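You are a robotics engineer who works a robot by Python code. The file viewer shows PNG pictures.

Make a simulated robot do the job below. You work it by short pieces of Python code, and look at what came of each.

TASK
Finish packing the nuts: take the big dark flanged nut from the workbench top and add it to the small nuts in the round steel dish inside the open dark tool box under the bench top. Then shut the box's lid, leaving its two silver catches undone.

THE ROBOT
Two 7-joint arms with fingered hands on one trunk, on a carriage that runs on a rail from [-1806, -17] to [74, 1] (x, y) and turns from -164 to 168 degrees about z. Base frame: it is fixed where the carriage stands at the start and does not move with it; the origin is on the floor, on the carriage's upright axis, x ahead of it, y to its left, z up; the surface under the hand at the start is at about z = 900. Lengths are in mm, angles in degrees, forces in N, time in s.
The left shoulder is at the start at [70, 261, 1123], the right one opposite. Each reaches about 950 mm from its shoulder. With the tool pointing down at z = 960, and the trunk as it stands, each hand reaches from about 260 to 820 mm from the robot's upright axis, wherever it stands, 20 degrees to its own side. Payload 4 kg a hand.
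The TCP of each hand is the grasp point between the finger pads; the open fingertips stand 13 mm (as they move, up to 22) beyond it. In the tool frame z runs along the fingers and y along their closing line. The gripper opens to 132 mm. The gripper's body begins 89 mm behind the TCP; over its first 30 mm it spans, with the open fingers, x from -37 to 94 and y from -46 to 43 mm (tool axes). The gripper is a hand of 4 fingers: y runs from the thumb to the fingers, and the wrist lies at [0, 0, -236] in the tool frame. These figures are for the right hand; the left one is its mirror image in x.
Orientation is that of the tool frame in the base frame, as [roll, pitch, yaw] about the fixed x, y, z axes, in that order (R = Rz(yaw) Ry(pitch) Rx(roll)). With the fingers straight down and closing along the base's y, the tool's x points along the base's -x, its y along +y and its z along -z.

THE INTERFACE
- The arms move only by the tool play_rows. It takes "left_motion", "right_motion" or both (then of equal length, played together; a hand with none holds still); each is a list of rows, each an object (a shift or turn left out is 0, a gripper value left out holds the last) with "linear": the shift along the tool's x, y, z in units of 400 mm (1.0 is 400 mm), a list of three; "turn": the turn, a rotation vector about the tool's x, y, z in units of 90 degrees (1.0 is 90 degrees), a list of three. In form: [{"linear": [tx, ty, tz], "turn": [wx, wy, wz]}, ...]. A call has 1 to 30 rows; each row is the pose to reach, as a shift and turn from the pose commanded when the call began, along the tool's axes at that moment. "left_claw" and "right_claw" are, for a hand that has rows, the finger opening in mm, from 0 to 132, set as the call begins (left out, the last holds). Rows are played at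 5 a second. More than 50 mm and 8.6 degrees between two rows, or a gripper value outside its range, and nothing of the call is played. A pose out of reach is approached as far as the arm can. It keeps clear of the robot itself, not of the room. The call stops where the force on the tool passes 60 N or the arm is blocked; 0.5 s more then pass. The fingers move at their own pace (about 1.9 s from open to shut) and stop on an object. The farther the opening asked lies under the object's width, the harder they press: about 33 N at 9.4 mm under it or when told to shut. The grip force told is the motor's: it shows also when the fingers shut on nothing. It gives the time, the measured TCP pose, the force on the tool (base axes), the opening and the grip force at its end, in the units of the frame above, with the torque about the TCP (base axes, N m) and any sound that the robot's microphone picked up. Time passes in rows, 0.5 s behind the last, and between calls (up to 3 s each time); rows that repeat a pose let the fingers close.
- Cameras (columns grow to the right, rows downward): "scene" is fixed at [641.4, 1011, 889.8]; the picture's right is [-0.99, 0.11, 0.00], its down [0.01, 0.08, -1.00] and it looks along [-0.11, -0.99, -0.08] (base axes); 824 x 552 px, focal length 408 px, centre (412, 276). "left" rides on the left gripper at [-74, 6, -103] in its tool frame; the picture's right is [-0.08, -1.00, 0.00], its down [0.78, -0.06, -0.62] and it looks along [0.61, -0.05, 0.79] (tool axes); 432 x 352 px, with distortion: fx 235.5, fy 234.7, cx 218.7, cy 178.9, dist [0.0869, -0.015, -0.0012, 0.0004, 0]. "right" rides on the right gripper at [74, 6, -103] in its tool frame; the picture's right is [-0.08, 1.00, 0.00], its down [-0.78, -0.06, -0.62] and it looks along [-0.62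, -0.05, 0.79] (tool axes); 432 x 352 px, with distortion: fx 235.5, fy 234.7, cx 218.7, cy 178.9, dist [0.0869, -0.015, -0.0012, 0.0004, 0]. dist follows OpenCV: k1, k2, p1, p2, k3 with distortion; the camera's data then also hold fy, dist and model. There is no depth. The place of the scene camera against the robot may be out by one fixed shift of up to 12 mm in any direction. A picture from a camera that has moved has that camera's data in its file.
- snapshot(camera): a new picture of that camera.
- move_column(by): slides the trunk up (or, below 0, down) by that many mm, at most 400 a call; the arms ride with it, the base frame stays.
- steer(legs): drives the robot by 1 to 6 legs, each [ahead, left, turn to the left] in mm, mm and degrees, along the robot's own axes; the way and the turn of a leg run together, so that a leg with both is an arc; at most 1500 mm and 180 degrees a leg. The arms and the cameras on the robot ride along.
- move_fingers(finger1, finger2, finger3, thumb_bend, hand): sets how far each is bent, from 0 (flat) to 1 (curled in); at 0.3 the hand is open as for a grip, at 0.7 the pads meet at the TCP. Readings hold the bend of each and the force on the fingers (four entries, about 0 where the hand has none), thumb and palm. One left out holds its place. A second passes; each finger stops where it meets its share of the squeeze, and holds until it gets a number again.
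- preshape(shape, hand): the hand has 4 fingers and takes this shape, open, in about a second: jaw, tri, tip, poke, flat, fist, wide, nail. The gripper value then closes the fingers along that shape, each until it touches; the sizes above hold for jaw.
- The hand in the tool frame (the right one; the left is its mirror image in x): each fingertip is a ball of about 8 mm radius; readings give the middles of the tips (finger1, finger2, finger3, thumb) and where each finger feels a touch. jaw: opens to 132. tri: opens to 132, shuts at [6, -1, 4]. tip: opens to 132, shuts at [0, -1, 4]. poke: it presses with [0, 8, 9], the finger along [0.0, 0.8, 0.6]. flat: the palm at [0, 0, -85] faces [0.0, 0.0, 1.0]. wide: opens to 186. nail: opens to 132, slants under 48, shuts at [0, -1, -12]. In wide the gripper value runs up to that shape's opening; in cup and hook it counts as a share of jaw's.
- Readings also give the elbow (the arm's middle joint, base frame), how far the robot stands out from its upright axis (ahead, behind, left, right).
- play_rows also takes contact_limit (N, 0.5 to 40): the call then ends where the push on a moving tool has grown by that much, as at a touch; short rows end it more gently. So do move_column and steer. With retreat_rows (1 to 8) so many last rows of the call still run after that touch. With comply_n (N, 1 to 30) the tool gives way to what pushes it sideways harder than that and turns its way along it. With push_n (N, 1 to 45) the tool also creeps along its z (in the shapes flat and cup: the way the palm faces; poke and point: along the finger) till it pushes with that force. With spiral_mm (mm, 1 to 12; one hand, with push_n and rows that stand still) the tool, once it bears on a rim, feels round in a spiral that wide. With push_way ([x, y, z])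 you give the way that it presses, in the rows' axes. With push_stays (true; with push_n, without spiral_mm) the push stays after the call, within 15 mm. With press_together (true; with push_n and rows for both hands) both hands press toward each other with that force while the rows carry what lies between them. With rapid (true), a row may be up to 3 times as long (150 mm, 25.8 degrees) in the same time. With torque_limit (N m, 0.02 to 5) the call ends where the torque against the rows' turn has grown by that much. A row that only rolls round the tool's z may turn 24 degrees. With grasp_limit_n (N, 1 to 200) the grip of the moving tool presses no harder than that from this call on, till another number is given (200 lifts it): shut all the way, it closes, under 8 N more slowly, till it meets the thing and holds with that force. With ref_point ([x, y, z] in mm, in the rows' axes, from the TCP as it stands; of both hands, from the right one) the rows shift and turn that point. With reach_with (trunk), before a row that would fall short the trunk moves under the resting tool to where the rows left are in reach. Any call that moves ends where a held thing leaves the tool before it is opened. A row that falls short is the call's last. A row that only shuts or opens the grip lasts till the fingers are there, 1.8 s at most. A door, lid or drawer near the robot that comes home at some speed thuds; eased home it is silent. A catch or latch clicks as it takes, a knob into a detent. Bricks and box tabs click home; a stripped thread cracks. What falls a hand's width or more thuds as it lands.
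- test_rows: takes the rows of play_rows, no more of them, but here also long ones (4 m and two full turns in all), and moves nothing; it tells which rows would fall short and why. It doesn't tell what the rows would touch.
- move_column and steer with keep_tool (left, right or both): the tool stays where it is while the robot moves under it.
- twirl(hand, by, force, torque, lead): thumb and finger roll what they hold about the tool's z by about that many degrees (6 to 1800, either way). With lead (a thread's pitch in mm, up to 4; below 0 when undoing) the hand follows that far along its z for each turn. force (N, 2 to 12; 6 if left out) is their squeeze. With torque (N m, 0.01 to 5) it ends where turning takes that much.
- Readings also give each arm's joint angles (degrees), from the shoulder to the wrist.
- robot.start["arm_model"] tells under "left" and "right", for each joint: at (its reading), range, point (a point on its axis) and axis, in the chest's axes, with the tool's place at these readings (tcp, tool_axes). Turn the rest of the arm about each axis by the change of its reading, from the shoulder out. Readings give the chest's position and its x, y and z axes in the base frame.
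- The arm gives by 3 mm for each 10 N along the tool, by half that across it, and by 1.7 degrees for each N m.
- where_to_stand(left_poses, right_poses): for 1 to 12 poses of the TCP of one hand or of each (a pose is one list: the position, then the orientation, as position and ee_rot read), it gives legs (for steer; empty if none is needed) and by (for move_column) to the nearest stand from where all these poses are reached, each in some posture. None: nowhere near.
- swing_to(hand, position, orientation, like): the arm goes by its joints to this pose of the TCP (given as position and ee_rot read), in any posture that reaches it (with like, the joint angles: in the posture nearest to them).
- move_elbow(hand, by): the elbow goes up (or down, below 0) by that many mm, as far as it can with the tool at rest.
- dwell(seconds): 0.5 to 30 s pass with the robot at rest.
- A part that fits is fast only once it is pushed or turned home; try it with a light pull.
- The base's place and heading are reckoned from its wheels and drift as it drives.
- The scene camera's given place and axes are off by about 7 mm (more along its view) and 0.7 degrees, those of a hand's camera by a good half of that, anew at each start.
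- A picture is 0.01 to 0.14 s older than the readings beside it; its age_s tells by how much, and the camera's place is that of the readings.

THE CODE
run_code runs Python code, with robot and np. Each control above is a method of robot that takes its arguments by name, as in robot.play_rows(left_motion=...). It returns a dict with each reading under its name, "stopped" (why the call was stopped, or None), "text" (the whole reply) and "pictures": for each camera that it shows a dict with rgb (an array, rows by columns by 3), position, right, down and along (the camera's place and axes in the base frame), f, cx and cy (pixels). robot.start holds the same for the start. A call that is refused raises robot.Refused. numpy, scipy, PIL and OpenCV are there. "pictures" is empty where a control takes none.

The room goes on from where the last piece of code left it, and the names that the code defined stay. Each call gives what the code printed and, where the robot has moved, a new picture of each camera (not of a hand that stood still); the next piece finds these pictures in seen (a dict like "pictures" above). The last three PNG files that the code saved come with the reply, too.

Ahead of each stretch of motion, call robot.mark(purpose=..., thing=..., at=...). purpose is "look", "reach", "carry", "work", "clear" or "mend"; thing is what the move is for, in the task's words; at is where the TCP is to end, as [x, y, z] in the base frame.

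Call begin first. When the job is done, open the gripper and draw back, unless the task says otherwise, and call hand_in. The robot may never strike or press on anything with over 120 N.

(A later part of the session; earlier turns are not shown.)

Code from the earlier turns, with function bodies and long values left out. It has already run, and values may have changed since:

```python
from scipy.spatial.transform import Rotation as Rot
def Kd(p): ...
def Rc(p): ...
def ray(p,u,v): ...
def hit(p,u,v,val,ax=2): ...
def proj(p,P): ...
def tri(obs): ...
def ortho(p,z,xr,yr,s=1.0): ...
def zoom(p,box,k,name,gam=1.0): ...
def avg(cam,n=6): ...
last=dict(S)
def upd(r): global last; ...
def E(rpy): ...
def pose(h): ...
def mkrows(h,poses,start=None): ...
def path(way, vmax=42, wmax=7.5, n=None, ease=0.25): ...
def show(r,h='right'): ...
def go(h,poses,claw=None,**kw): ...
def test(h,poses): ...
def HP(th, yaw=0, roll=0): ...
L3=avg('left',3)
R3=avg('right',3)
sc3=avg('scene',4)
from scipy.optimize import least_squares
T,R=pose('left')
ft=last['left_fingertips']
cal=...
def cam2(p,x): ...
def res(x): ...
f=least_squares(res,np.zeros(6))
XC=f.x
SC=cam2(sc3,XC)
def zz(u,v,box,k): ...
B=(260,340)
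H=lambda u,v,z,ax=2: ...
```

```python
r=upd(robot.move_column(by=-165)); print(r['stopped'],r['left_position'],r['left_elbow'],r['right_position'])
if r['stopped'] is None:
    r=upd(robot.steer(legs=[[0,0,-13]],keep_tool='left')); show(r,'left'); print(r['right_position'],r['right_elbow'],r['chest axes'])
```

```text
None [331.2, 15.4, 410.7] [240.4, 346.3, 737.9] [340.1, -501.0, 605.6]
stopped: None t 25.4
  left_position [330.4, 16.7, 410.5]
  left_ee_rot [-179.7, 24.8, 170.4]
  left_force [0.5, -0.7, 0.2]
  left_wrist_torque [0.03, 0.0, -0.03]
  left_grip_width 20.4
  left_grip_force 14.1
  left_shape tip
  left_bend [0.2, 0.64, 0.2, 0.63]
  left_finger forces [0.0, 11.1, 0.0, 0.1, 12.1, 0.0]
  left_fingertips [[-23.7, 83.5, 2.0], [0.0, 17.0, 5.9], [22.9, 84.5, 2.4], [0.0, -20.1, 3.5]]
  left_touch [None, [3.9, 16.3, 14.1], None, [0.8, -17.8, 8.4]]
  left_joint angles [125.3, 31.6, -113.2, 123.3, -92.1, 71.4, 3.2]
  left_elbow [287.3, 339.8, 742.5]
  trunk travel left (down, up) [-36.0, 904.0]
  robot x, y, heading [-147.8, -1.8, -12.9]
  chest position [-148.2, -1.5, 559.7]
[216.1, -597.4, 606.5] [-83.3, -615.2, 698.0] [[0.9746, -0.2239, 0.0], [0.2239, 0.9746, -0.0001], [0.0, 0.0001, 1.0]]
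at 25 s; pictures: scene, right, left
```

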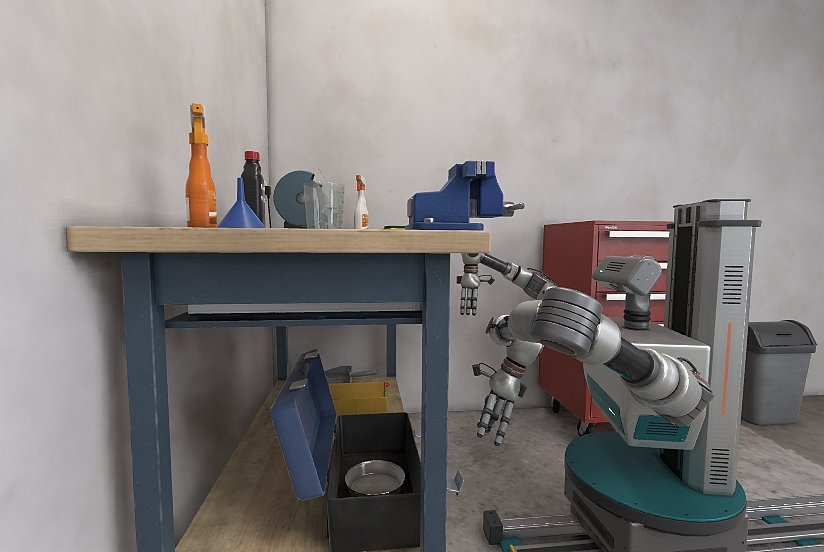

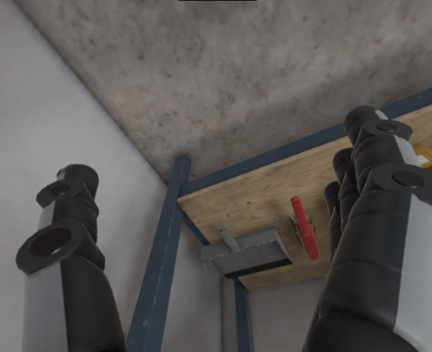

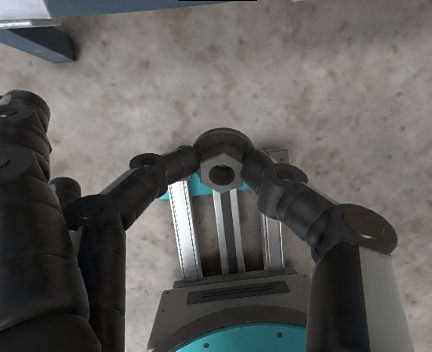

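```python
p0,R0=pose('left')
way=[(p0,R0),(np.array([430,14,424.]),HP(32,-8)),(np.array([520,12,424.]),HP(36,-5)),(np.array([590,10,406.]),HP(32,-3))]
ps=path(way,vmax=40,ease=0.3)
print(len(ps),test('left',ps))
robot.mark(purpose='carry',thing='big dark flanged nut',at=[618,8,262])
r=go('left',ps); show(r,'left')
L4=avg('left',3); zoom(L4,(0,0,432,352),3,'a.png',0.65)
```

```text
10 every row is in reach
left fingertips at the last pose, as now bent (base frame): [[615.0, 93.0, 418.0], [595.0, 27.0, 401.0], [577.0, 95.0, 392.0], [591.0, -10.0, 404.0]]
stopped: None t 27.9
  left_position [589.4, 10.4, 405.1]
  left_ee_rot [179.9, 32.1, 176.7]
  left_force [0.5, 0.2, -0.6]
  left_wrist_torque [0.04, 0.02, 0.02]
  left_grip_width 21.1
  left_grip_force 13.8
  left_shape tip
  left_bend [0.2, 0.64, 0.2, 0.63]
  left_finger forces [0.0, 11.1, 0.0, 0.1, 12.0, 0.0]
  left_fingertips [[-23.2, 84.6, 2.6], [-0.3, 17.0, 5.5], [22.9, 84.5, 2.4], [0.0, -20.1, 3.5]]
  left_touch [None, [3.6, 16.5, 13.8], None, [2.9, -18.5, 9.7]]
  left_joint angles [113.5, 27.2, -116.0, 80.5, -96.1, 63.9, -24.5]
  left_elbow [321.2, 306.9, 684.5]
  trunk travel left (down, up) [-36.0, 904.0]
  robot x, y, heading [-147.8, -1.8, -12.9]
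  chest position [-148.2, -1.5, 560.1]
at 28 s; pictures: scene, left, a.png
```

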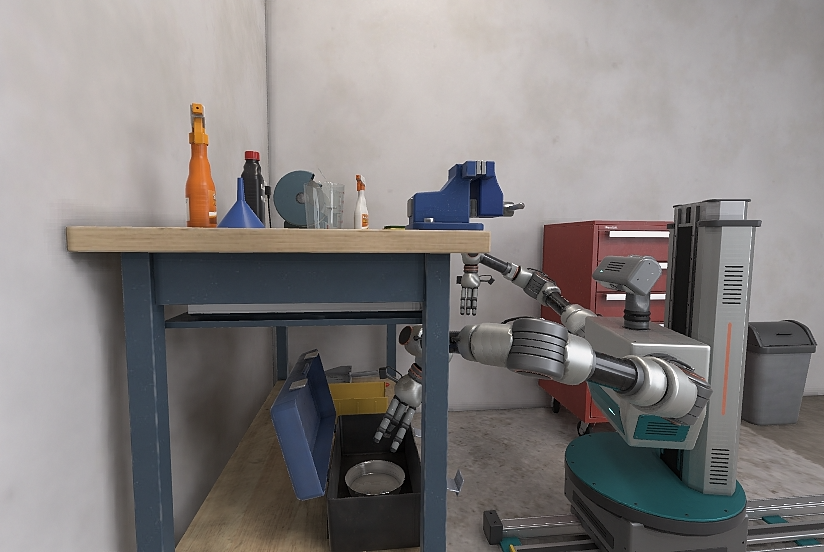

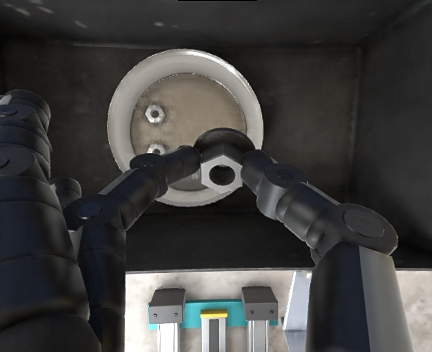

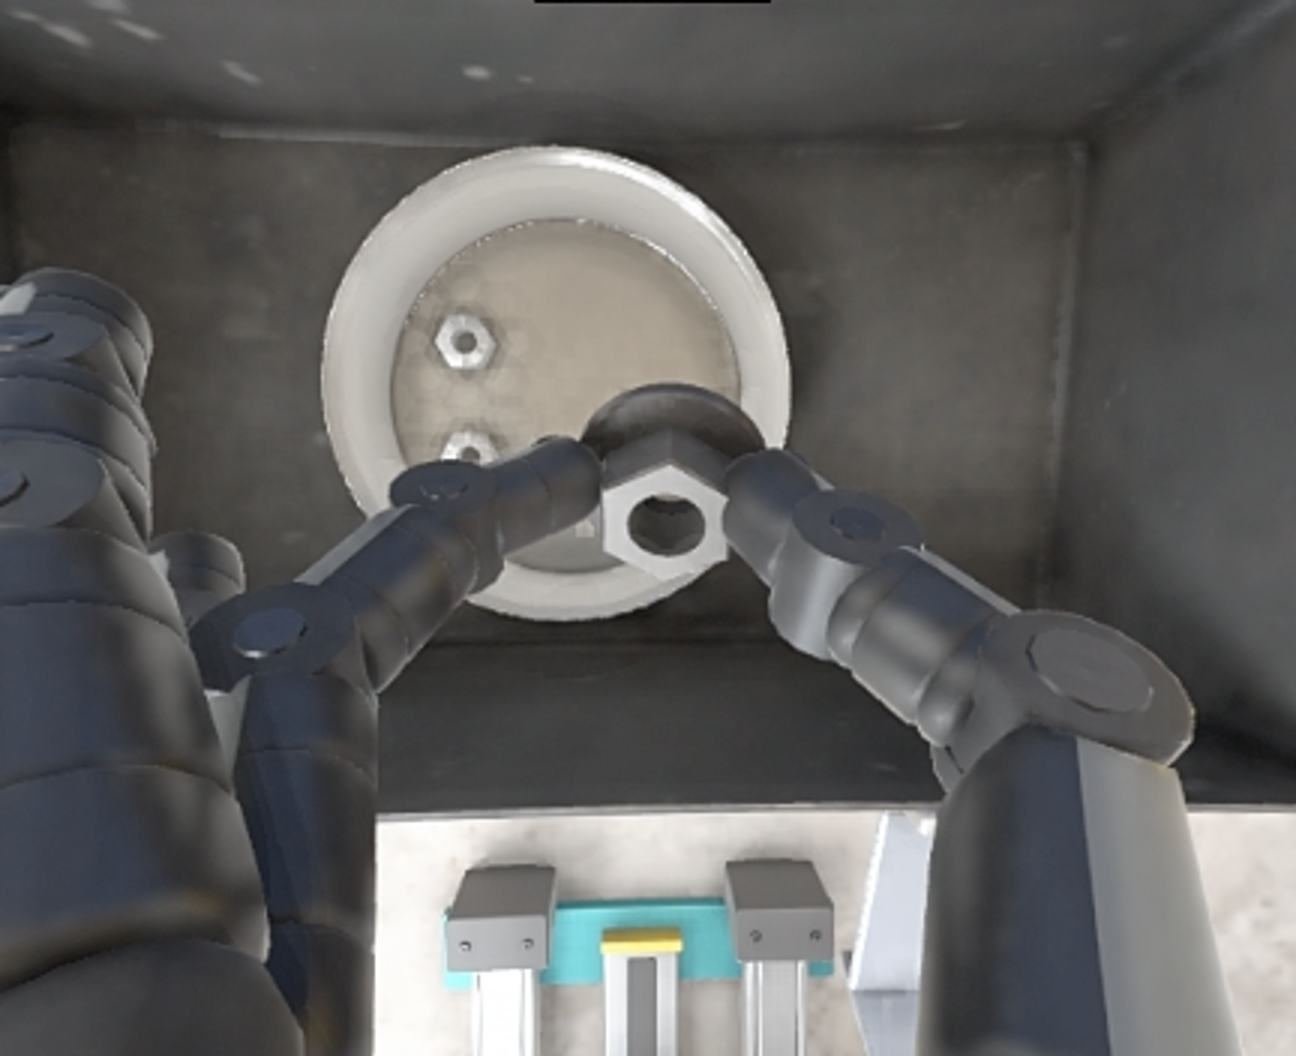

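```python
def fitcirc(obs,x0):
    def rs(x):
        return [np.hypot(*(hit(p,u,v,x[2])[:2]-x[:2]))-x[3] for p,u,v in obs]
    f=least_squares(rs,x0); return f.x,np.round(f.fun,1)
rim=[(L4,*zz(u,v,(0,0),3)) for u,v in [(322,385),(548,145),(791,385),(570,620),(390,232),(720,225),(362,520)]]+[(SC,*zz(u,v,B,6)) for u,v in [(509,830),(872,818),(690,718),(690,932)]]
print('rim',fitcirc(rim,[617,10,277,77]))
fl=[(L4,*zz(u,v,(0,0),3)) for u,v in [(390,395),(570,220),(740,385),(570,573),(440,270),(695,268)]]+[(SC,*zz(u,v,B,6)) for u,v in [(690,802),(600,820),(790,818)]]
print('floor',fitcirc(fl,[617,10,242,68]))
print('small nuts',hit(L4,*zz(466,343,(0,0),3),250),hit(L4,*zz(470,455,(0,0),3),250))
print('front rim',[hit(L4,*zz(u,v,(0,0),3),366) for u,v in [(400,808),(900,803),(1280,805)]])
print('floor corners',[hit(L4,*zz(u,v,(0,0),3),240) for u,v in [(1083,143),(8,122),(1040,648),(400,640)]])
print(tri([(L4,*zz(1083,143,(0,0),3)),(SC,*zz(497,690,B,6))]))
```

```text
rim (array([618.4,  37.2, 293.6,  76.1]), array([ 0.5,  2.5,  0.1, -2.4, -2.2,  0. ,  0.9, -2.1,  0.8,  0.8,  1. ]))
floor (array([620.5,  37.4, 261.5,  65.6]), array([ 0.2, -0.5, -1.2, -1. , -0. ,  2.2, -1. , -0.8,  2.2]))
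small nuts [643.7  77.8 250. ] [601.1  77.5 250. ]
front rim [array([515.4,  69.7, 366. ]), array([515.1, -51.9, 366. ]), array([ 516.1, -142.8,  366. ])]
floor corners [array([ 721.5, -159.4,  240. ]), array([715.6, 235.8, 240. ]), array([ 521. , -159.2,  240. ]), array([524.6, 109.4, 240. ])]
(array([ 711.4, -149.2,  253.7]), [array([-2.4,  4.3]), array([-1.2, -0.7])])
at 28 s; pictures: none, as the robot has not moved
```

```python
T,R=pose('left')
def toolpt(p,u,v,xv):
    o=R.inv().apply(p['position']-T); d=R.inv().apply(ray(p,u,v)); return o+d*(xv-o[0])/d[0]
for n,(u,v,xv) in dict(th_d=(857,523,-9),th_m=(1090,673,-10),f2_d=(443,487,-9),f2_m=(270,635,-10),f1_d=(10,335,-32),f1_m=(0,485,-33),nut=(666,525,0)).items(): print(n,toolpt(L4,*zz(u,v,(0,0),3),xv))
```

```text
th_d [ -9.  -32.1 -11.3]
th_m [-10.  -54.1 -42.2]
f2_d [-9.  35.1 -8.5]
f2_m [-10.   46.9 -43.1]
f1_d [-32.   83.  -14.8]
f1_m [-33.   62.4 -47.2]
nut [ 0.  -1.8 -3. ]
at 28 s; pictures: none, as the robot has not moved
```

```python
def chain(pts,x,rad):
    pts=np.array([[x,a,b] for a,b in pts],float); out=[]
    for i in range(len(pts)-1):
        for t in np.linspace(0,1,8): out.append(np.r_[pts[i]*(1-t)+pts[i+1]*t,rad[i]*(1-t)+rad[i+1]*t])
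    return out
rad=[8,9,10.5,11]
HB=[]
HB+=chain([(-20,3.5),(-32,-11),(-54,-42),(-35,-90)],0,rad)+chain([(-26,3.5),(-37,-12),(-57,-43),(-35,-90)],0,rad)
HB+=chain([(17,5.5),(35,-8.5),(47,-43),(33,-90)],0,rad)+chain([(24,5.5),(41,-9),(50,-44),(33,-90)],0,rad)
for x in(-23,23): HB+=chain([(84.5,2.4),(83,-15),(62,-47),(33,-90)],x,rad)+chain([(102,-13),(90,-26),(65,-52),(33,-90)],x,rad)
HB+=[np.array([-85,6,-105,20.]),np.array([40,0,-140,18.]),np.array([20,20,-105,22.]),np.array([20,-20,-105,22.])]
HB=np.array(HB)
a=np.linspace(0,2*np.pi,24); FL=np.stack([19.5*np.cos(a),-1.8+19.5*np.sin(a),np.full(24,14.)],1)
def segd(P,A,Bb):
    A=np.array(A,float);Bb=np.array(Bb,float);t=np.clip((P-A)@(Bb-A)/((Bb-A)@(Bb-A)),0,1);return np.linalg.norm(P-A-t[:,None]*(Bb-A),axis=1)
def clear(x,y,Rr,dz=0):
    z=260-Rr.apply(FL)[:,2].min()+dz; T=np.array([x,y,z]); W=T+Rr.apply(HB[:,:3]); r=HB[:,3]
    rz=np.stack([np.hypot(W[:,0]-619,W[:,1]-37),W[:,2]],1)
    d=dict(dish=(segd(rz,(65,260),(76,294))-r).min(),floor=(W[:,2]-260-r).min(),
      nuts=min((np.linalg.norm(W-c,axis=1)-r-11).min() for c in([642,76,262],[601,75,262])),
      front=(segd(W[:,[0,2]],(521,240),(519,366))-r).min(),rear=(segd(W[:,[0,2]],(715,240),(718,372))-r).min(),
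      nn=min(np.hypot(x-c[0],y-c[1])-31 for c in([642,76],[601,75])))
    return T,d
for phi in (0,10,15,20,25,30):
  best=[]
  for th in(8,12,16):
    for y in range(0,50,3):
      for x in (615,620,625):
        Rr=Rot.from_euler('x',phi,degrees=True)*HP(th,0)
        T,d=clear(x,y,Rr); best.append((min(v for k,v in d.items() if k!='floor'),th,T,d))
  b=max(best,key=lambda q:q[0]); print(phi,round(b[0],1),b[1],b[2],{k:round(v,1) for k,v in b[3].items()}, 'wrist',b[2]+(Rot.from_euler('x',phi,degrees=True)*HP(b[1],0)).apply([0,0,-236]))
```

```text
0 3.0 8 [620.   45.  276.6] {'dish': np.float64(3.0), 'floor': np.float64(3.0), 'nuts': np.float64(3.6), 'front': np.float64(42.5), 'rear': np.float64(15.0), 'nn': np.float64(4.5)} wrist [587.2  45.  510.3]
10 5.6 16 [620.   42.  279.8] {'dish': np.float64(5.6), 'floor': np.float64(4.0), 'nuts': np.float64(8.8), 'front': np.float64(24.8), 'rear': np.float64(35.0), 'nn': np.float64(7.1)} wrist [554.9   2.6 503.3]
15 6.4 8 [620.   42.  279.5] {'dish': np.float64(6.4), 'floor': np.float64(1.5), 'nuts': np.float64(9.3), 'front': np.float64(41.4), 'rear': np.float64(15.3), 'nn': np.float64(7.1)} wrist [587.2 -18.5 505.3]
20 4.5 8 [620.   45.  280.7] {'dish': np.float64(6.8), 'floor': np.float64(0.6), 'nuts': np.float64(11.0), 'front': np.float64(39.8), 'rear': np.float64(14.5), 'nn': np.float64(4.5)} wrist [587.2 -34.9 500.3]
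25 4.0 12 [625.   45.  282.2] {'dish': np.float64(4.0), 'floor': np.float64(0.1), 'nuts': np.float64(11.6), 'front': np.float64(32.0), 'rear': np.float64(18.5), 'nn': np.float64(4.4)} wrist [575.9 -52.6 491.4]
30 2.0 8 [620.   48.  282.9] {'dish': np.float64(4.0), 'floor': np.float64(-1.1), 'nuts': np.float64(14.1), 'front': np.float64(34.8), 'rear': np.float64(11.8), 'nn': np.float64(2.0)} wrist [587.2 -68.9 485.3]
at 28 s; pictures: none, as the robot has not moved
```

```python
Rd=Rot.from_euler('x',12,degrees=True)*HP(14,0)
p0,R0=pose('left')
way=[(p0,R0),(np.array([614,36,345.]),Rot.from_euler('x',9,degrees=True)*HP(19,0)),(np.array([620,41,298.]),Rd)]
ps=path(way,vmax=26,wmax=6,ease=0.3)
print(len(ps),test('left',ps+[(np.array([620,41,270.]),Rd)]))
robot.mark(purpose='carry',thing='big dark flanged nut',at=[620,41,280])
r=go('left',ps); show(r,'left')
L5=avg('left',3); zoom(L5,(0,0,432,352),3,'a.png',0.65)
s5=avg('scene',3); zoom(s5,(300,370,460,530),7,'b.png',0.65)
```

```text
7 every row is in reach
left fingertips at the last pose, as now bent (base frame): [[644.0, 122.0, 292.0], [622.0, 58.0, 270.0], [599.0, 124.0, 281.0], [622.0, 21.0, 264.0]]
stopped: None t 29.6
  left_position [620.8, 41.0, 298.5]
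  left_ee_rot [167.8, 13.8, 177.4]
  left_force [0.1, 0.8, 0.1]
  left_wrist_torque [-0.02, 0.02, 0.01]
  left_grip_width 21.1
  left_grip_force 13.8
  left_shape tip
  left_bend [0.2, 0.64, 0.2, 0.63]
  left_finger forces [0.0, 11.1, 0.0, 0.0, 11.8, 0.0]
  left_fingertips [[-23.2, 84.6, 2.6], [-0.3, 17.0, 5.5], [22.9, 84.5, 2.4], [0.0, -20.1, 3.5]]
  left_touch [None, [4.5, 16.6, 14.0], None, [1.9, -18.9, 9.9]]
  left_joint angles [99.6, 16.7, -117.5, 51.3, -85.8, 75.3, -43.9]
  left_elbow [348.4, 232.2, 608.9]
  trunk travel left (down, up) [-36.0, 904.0]
  robot x, y, heading [-147.8, -1.8, -12.9]
  chest position [-148.2, -1.5, 560.1]
at 30 s; pictures: scene, left, a.png, b.png
```

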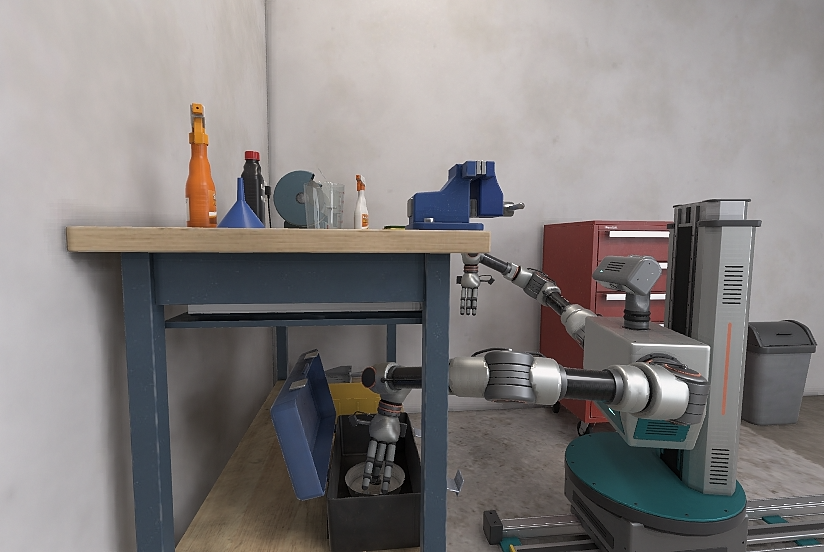

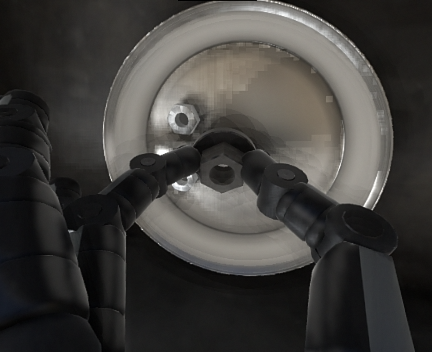

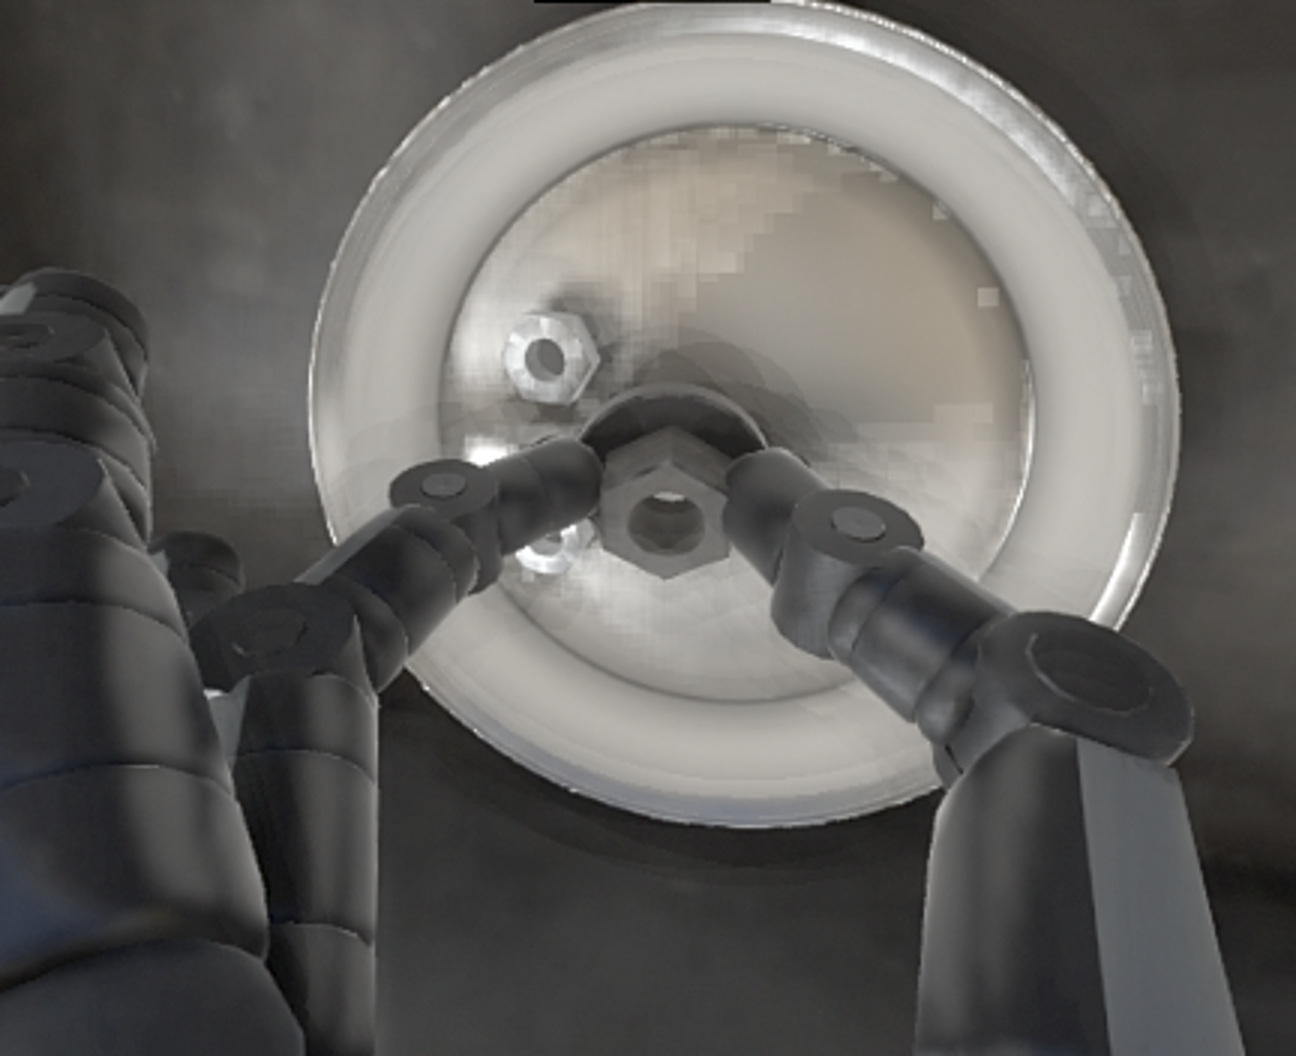

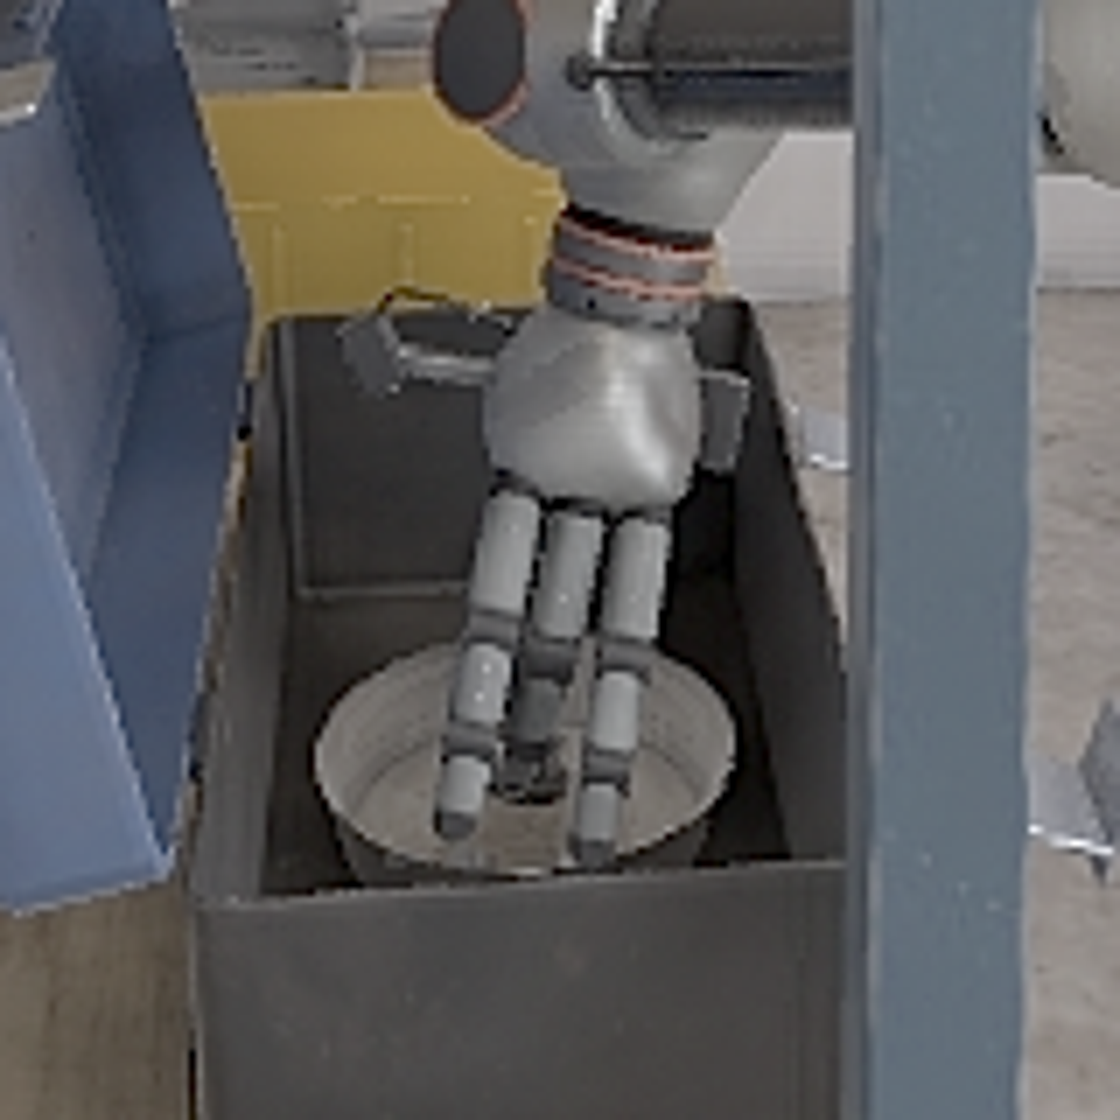

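```python
rim2=[(L5,*zz(u,v,(0,0),3)) for u,v in [(308,420),(1181,410),(750,828),(400,150),(1050,110),(500,745),(1110,645)]]
print('rim',fitcirc(rim+rim2,[617,30,290,77]))
fl2=[(L5,*zz(u,v,(0,0),3)) for u,v in [(440,400),(730,124),(1035,410),(740,702),(530,205),(950,205),(560,645)]]
print('floor',fitcirc(fl+fl2,[617,30,255,68]))
print('floor, hand only',fitcirc(fl[:6]+fl2,[617,30,255,68]))
print('rim, hand only',fitcirc(rim[:7]+rim2,[617,30,290,68]))
print(tri([(L4,*zz(466,343,(0,0),3)),(L5,*zz(546,357,(0,0),3))]))
print(hit(L5,*zz(548,540,(0,0),3),262))
```

```text
rim (array([618.9,  36.2, 292.8,  76.4]), array([ 1.5,  2.1, -1.1, -2. , -1.8, -1.1,  2. , -2.9,  1.1,  0.9,  0.5,
        0.1,  1. , -0.2, -0.2,  1.4, -2. ,  0.7]))
floor (array([619.9,  36.6, 261.2,  65.5]), array([ 1.2,  0.3, -1.7, -1.6,  1.1,  2.3, -1.3, -0.6,  1.6, -0.9, -1.1,
        0.6,  0.7, -1.5,  0.5,  0.5]))
floor, hand only (array([620.7,  36.1, 265.7,  63.9]), array([ 1.8, -0.4, -1.5,  0.2,  0.9,  1.8, -1. , -0.9,  0.3, -0.1, -1.3,
        0.5, -0.2]))
rim, hand only (array([619.5,  36.3, 292.4,  76.5]), array([ 1.3,  1.5, -1.1, -1.4, -2.3, -1.5,  2.2, -0. ,  0.9,  0.6, -0.7,
        0.9, -1.3,  1. ]))
(array([640.1,  72.5, 271.4]), [array([0.5, 0.2]), array([-0.8, -0.4])])
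[593.6  73.9 262. ]
at 30 s; pictures: none, as the robot has not moved
```

```python
p0,R0=pose('left')
ps=[(np.array([620.5,40.5,z]),R0) for z in (293,288,285,282,279.5,277,275)]
r=go('left',ps,contact_limit=2.0); show(r,'left')
```

```text
stopped: stopped in row 5 (left hand): the force on the tool changed by as much as was asked; the commanded pose now lies on the row's line, as far along as the tool got t 31.2
  left_position [620.0, 39.2, 284.6]
  left_ee_rot [167.8, 13.8, 177.4]
  left_force [-0.1, 0.6, -0.6]
  left_wrist_torque [0.02, 0.0, 0.0]
  left_grip_width 21.1
  left_grip_force 13.7
  left_shape tip
  left_bend [0.2, 0.64, 0.2, 0.63]
  left_finger forces [0.0, 11.5, 0.1, 0.0, 13.5, 0.1]
  left_fingertips [[-23.2, 84.6, 2.6], [-0.3, 17.0, 5.5], [22.9, 84.5, 2.4], [0.0, -20.1, 3.5]]
  left_touch [None, [3.5, 16.1, 13.6], None, [2.0, -19.9, 9.5]]
  left_joint angles [98.3, 16.3, -117.6, 50.8, -86.3, 74.3, -43.6]
  left_elbow [350.4, 231.3, 600.2]
  trunk travel left (down, up) [-37.0, 903.0]
  robot x, y, heading [-147.8, -1.8, -12.9]
  chest position [-148.2, -1.5, 560.1]
at 31 s; pictures: scene, left
```

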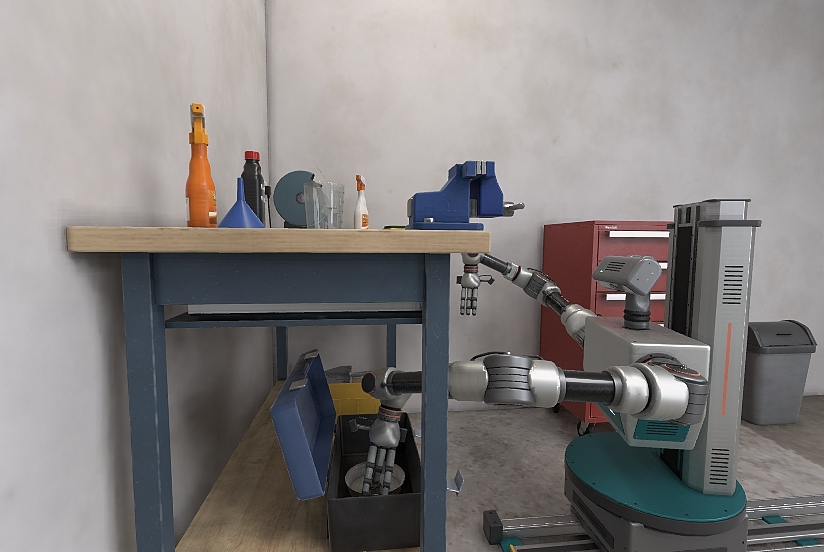

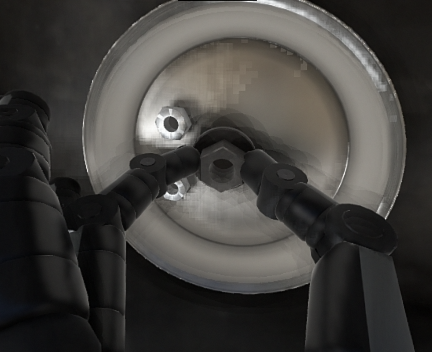

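```python
robot.mark(purpose='clear',thing='big dark flanged nut',at=[615,38,400])
r=go('left',[pose('left')],claw=35); show(r,'left')
s6=avg('scene',8); zoom(s6,(262,340,342,420),14,'a.png',0.7)
zoom(s6,(262,400,362,510),10,'b.png',0.6)
```

```text
stopped: None t 32.2
  left_position [620.0, 39.1, 285.0]
  left_ee_rot [167.8, 13.8, 177.4]
  left_force [-0.3, -0.9, -0.6]
  left_mean force [-0.06, 0.34, -0.24]
  left_wrist_torque [0.01, -0.02, 0.02]
  left_grip_width 36.7
  left_grip_force 0.0
  left_shape tip
  left_bend [0.02, 0.59, 0.02, 0.59]
  left_finger forces [0.0, 0.0, 0.1, 0.0, 0.0, 0.1]
  left_fingertips [[-23.5, 101.0, -11.0], [0.3, 26.7, 4.9], [22.9, 101.6, -11.1], [0.4, -27.1, 2.8]]
  left_joint angles [98.3, 16.3, -117.6, 50.8, -86.3, 74.3, -43.6]
  left_elbow [350.4, 231.3, 600.2]
  trunk travel left (down, up) [-37.0, 903.0]
  robot x, y, heading [-147.8, -1.8, -12.9]
  chest position [-148.2, -1.5, 560.1]
at 32 s; pictures: scene, left, a.png, b.png
```

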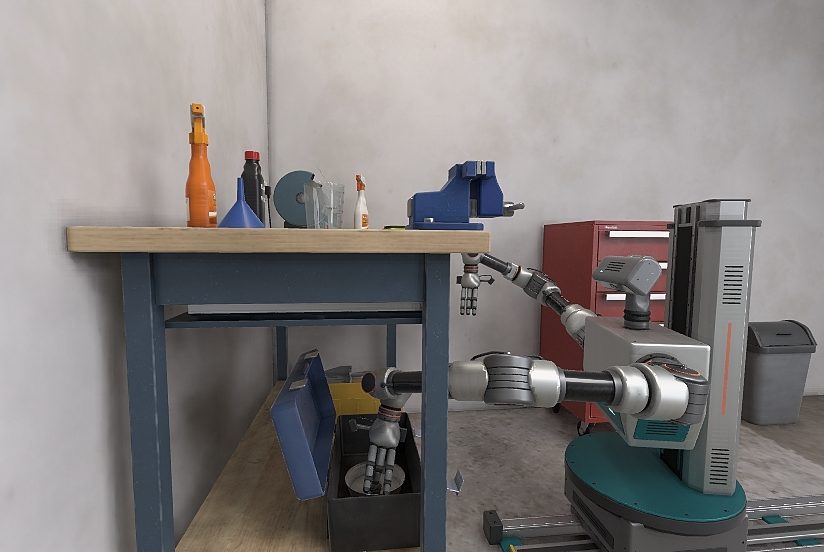

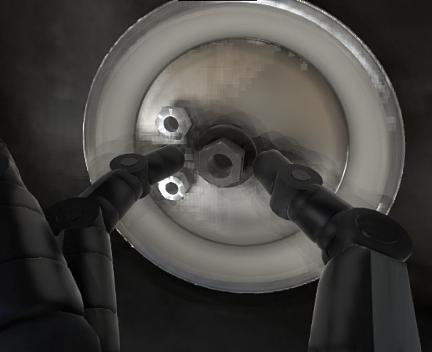

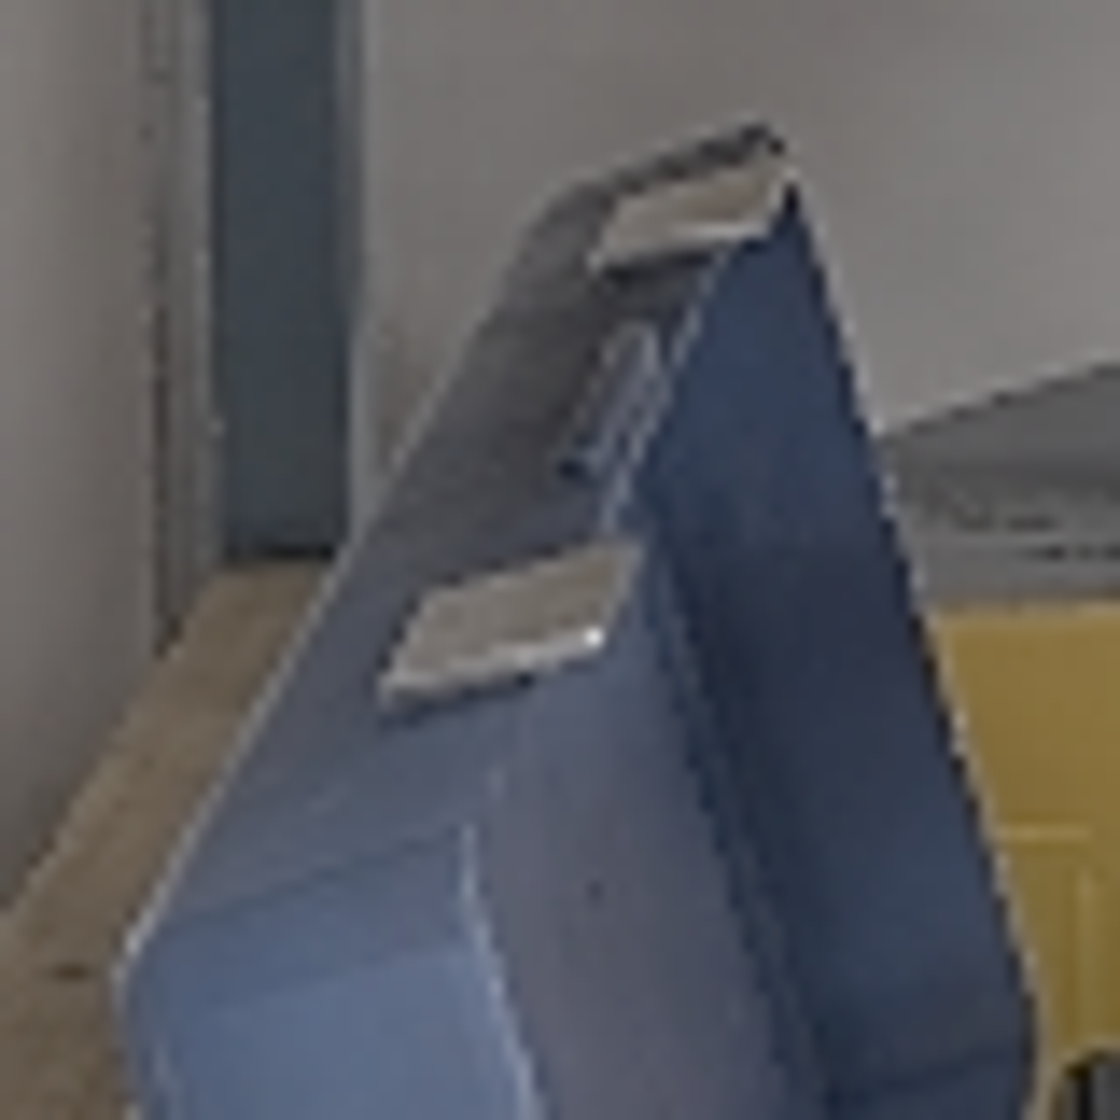

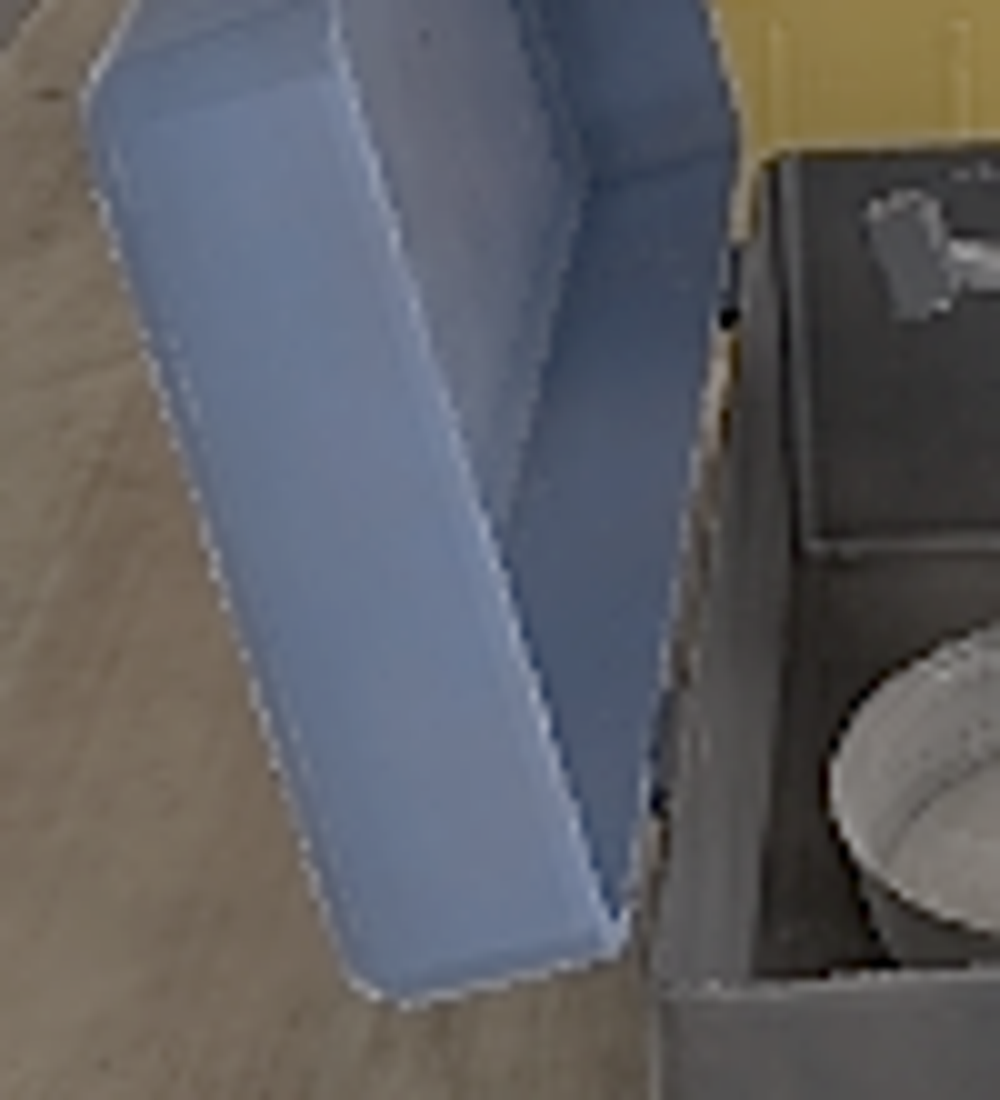

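```python
calx=[]  # extra scene calibration points from the hand inside the box
T5=np.array([620.8,41.0,298.5]);R5=E([167.8,13.8,177.4])
calx+=[(T5+R5.apply([-23.2,84.6,2.6]),zz(455,817,(300,370),7)),(T5+R5.apply([22.9,84.5,2.4]),zz(594,845,(300,370),7))]
print([proj(SC,P)[0]-uv for P,uv in calx])
p0,R0=pose('left')
way=[(p0,R0),(p0+[-2,0,32],R0),(np.array([606,38,395.]),Rot.from_euler('x',5,degrees=True)*HP(26,0,8)),(np.array([625,37,475.]),HP(52,0,48)),(np.array([712,37,552.]),HP(78,0,90))]
ps=path(way,vmax=40,wmax=7.6,ease=0.2)
print(len(ps),test('left',ps))
for p,R in ps[::2]: print(p,'wrist',p+R.apply([0,0,-236]),'cam',p+R.apply([-100,6,-110]),'idle',p+R.apply([-23,110,-12]),'conn',p+R.apply([58,0,-140]))
```

```text
[array([-0.5,  1.3]), array([-0.7,  1.1])]
19 every row is in reach
left fingertips at the last pose, as now bent (base frame): [[724.0, 14.0, 653.0], [724.0, 37.0, 577.0], [724.0, 60.0, 653.0], [711.0, 37.0, 525.0]]
[619.7  39.1 291. ] wrist [562.5  -8.2 515. ] cam [690.   18.5 420.5] idle [638.5 143.3 330.5] conn [529.5  13.6 410.1]
[615.7  39.  335.3] wrist [547.8  -2.7 557.5] cam [679.9  18.  467.9] idle [636.6 143.1 374. ] conn [519.9  18.6 451. ]
[606.1  37.9 402.6] wrist [496.7  18.5 610.8] cam [643.3  13.  544.5] idle [637.6 138.9 442.2] conn [490.6  38.9 500.7]
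[609.7  37.4 434.3] wrist [469.3  17.7 623. ] cam [620.7  -9.1 575.2] idle [652.6 125.6 490.4] conn [483.1  50.5 516.6]
[617.2  37.1 456.7] wrist [449.5  25.2 622.3] cam [599.  -25.3 590.5] idle [666.4 108.9 528.8] conn [484.3  65.7 523.7]
[627.1  37.  479.7] wrist [437.6  34.9 620.3] cam [580.1 -37.2 599.8] idle [676.3  89.3 567. ] conn [492.3  80.4 533.6]
[645.7  37.  504.1] wrist [438.8  27.8 617.2] cam [576.4 -53.8 599.5] idle [686.3  65.6 605.7] conn [508.7  83.3 549.2]
[674.1  37.  527.6] wrist [453.2  28.2 610.3] cam [584.9 -62.7 592.8] idle [702.1  40.6 637.1] conn [536.2  88.  564.4]
[701.7  37.  545.8] wrist [472.8  33.9 603.5] cam [599.3 -63.9 584.2] idle [717.4  20.7 656.5] conn [564.3  93.  576.7]
[712.  37. 552.] wrist [481.2  37.  601.1] cam [605.7 -63.  580.7] idle [723.1  14.  662.1] conn [575.1  95.  581.1]
at 32 s; pictures: scene
```

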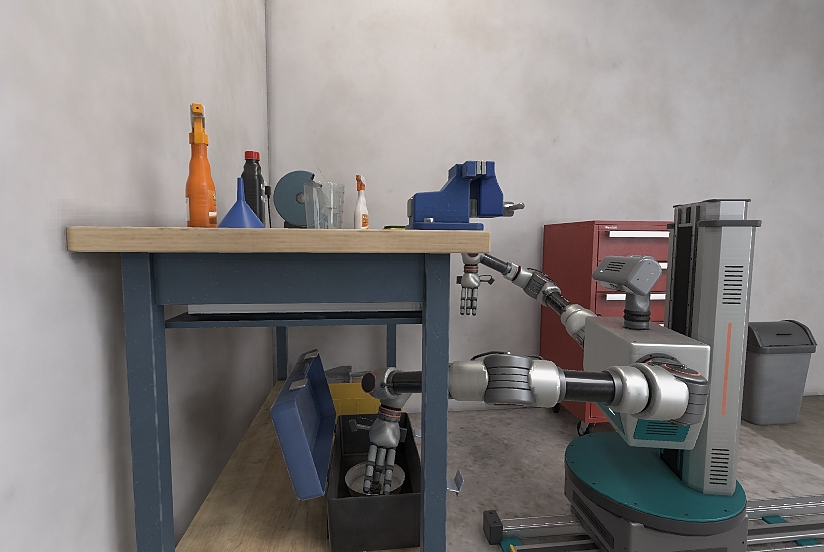

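```python
robot.mark(purpose='reach',thing="tool box's lid",at=[808,37,552])
r=go('left',ps); show(r,'left')
L7=avg('left',4); zoom(L7,(0,0,432,352),3,'a.png',0.65)
s7=avg('scene',6); zoom(s7,(260,310,460,552),5,'b.png',0.65)
```

```text
stopped: None t 36.3
  left_position [713.4, 36.3, 551.8]
  left_ee_rot [102.4, 0.2, 89.9]
  left_force [-0.1, 0.6, -0.5]
  left_wrist_torque [0.03, 0.04, -0.02]
  left_grip_width 36.7
  left_grip_force 0.0
  left_shape tip
  left_bend [0.02, 0.59, 0.02, 0.59]
  left_finger forces [0.1, 0.0, 0.0, 0.1, 0.0, 0.1]
  left_fingertips [[-23.5, 101.0, -11.0], [0.3, 26.7, 4.9], [22.9, 101.6, -11.1], [0.4, -27.1, 2.8]]
  left_joint angles [124.0, 21.6, -128.8, 82.5, -140.3, 55.5, -77.9]
  left_elbow [304.7, 279.6, 738.7]
  trunk travel left (down, up) [-37.0, 903.0]
  robot x, y, heading [-147.8, -1.8, -12.9]
  chest position [-147.3, -1.8, 560.1]
at 36 s; pictures: scene, left, a.png, b.png
```

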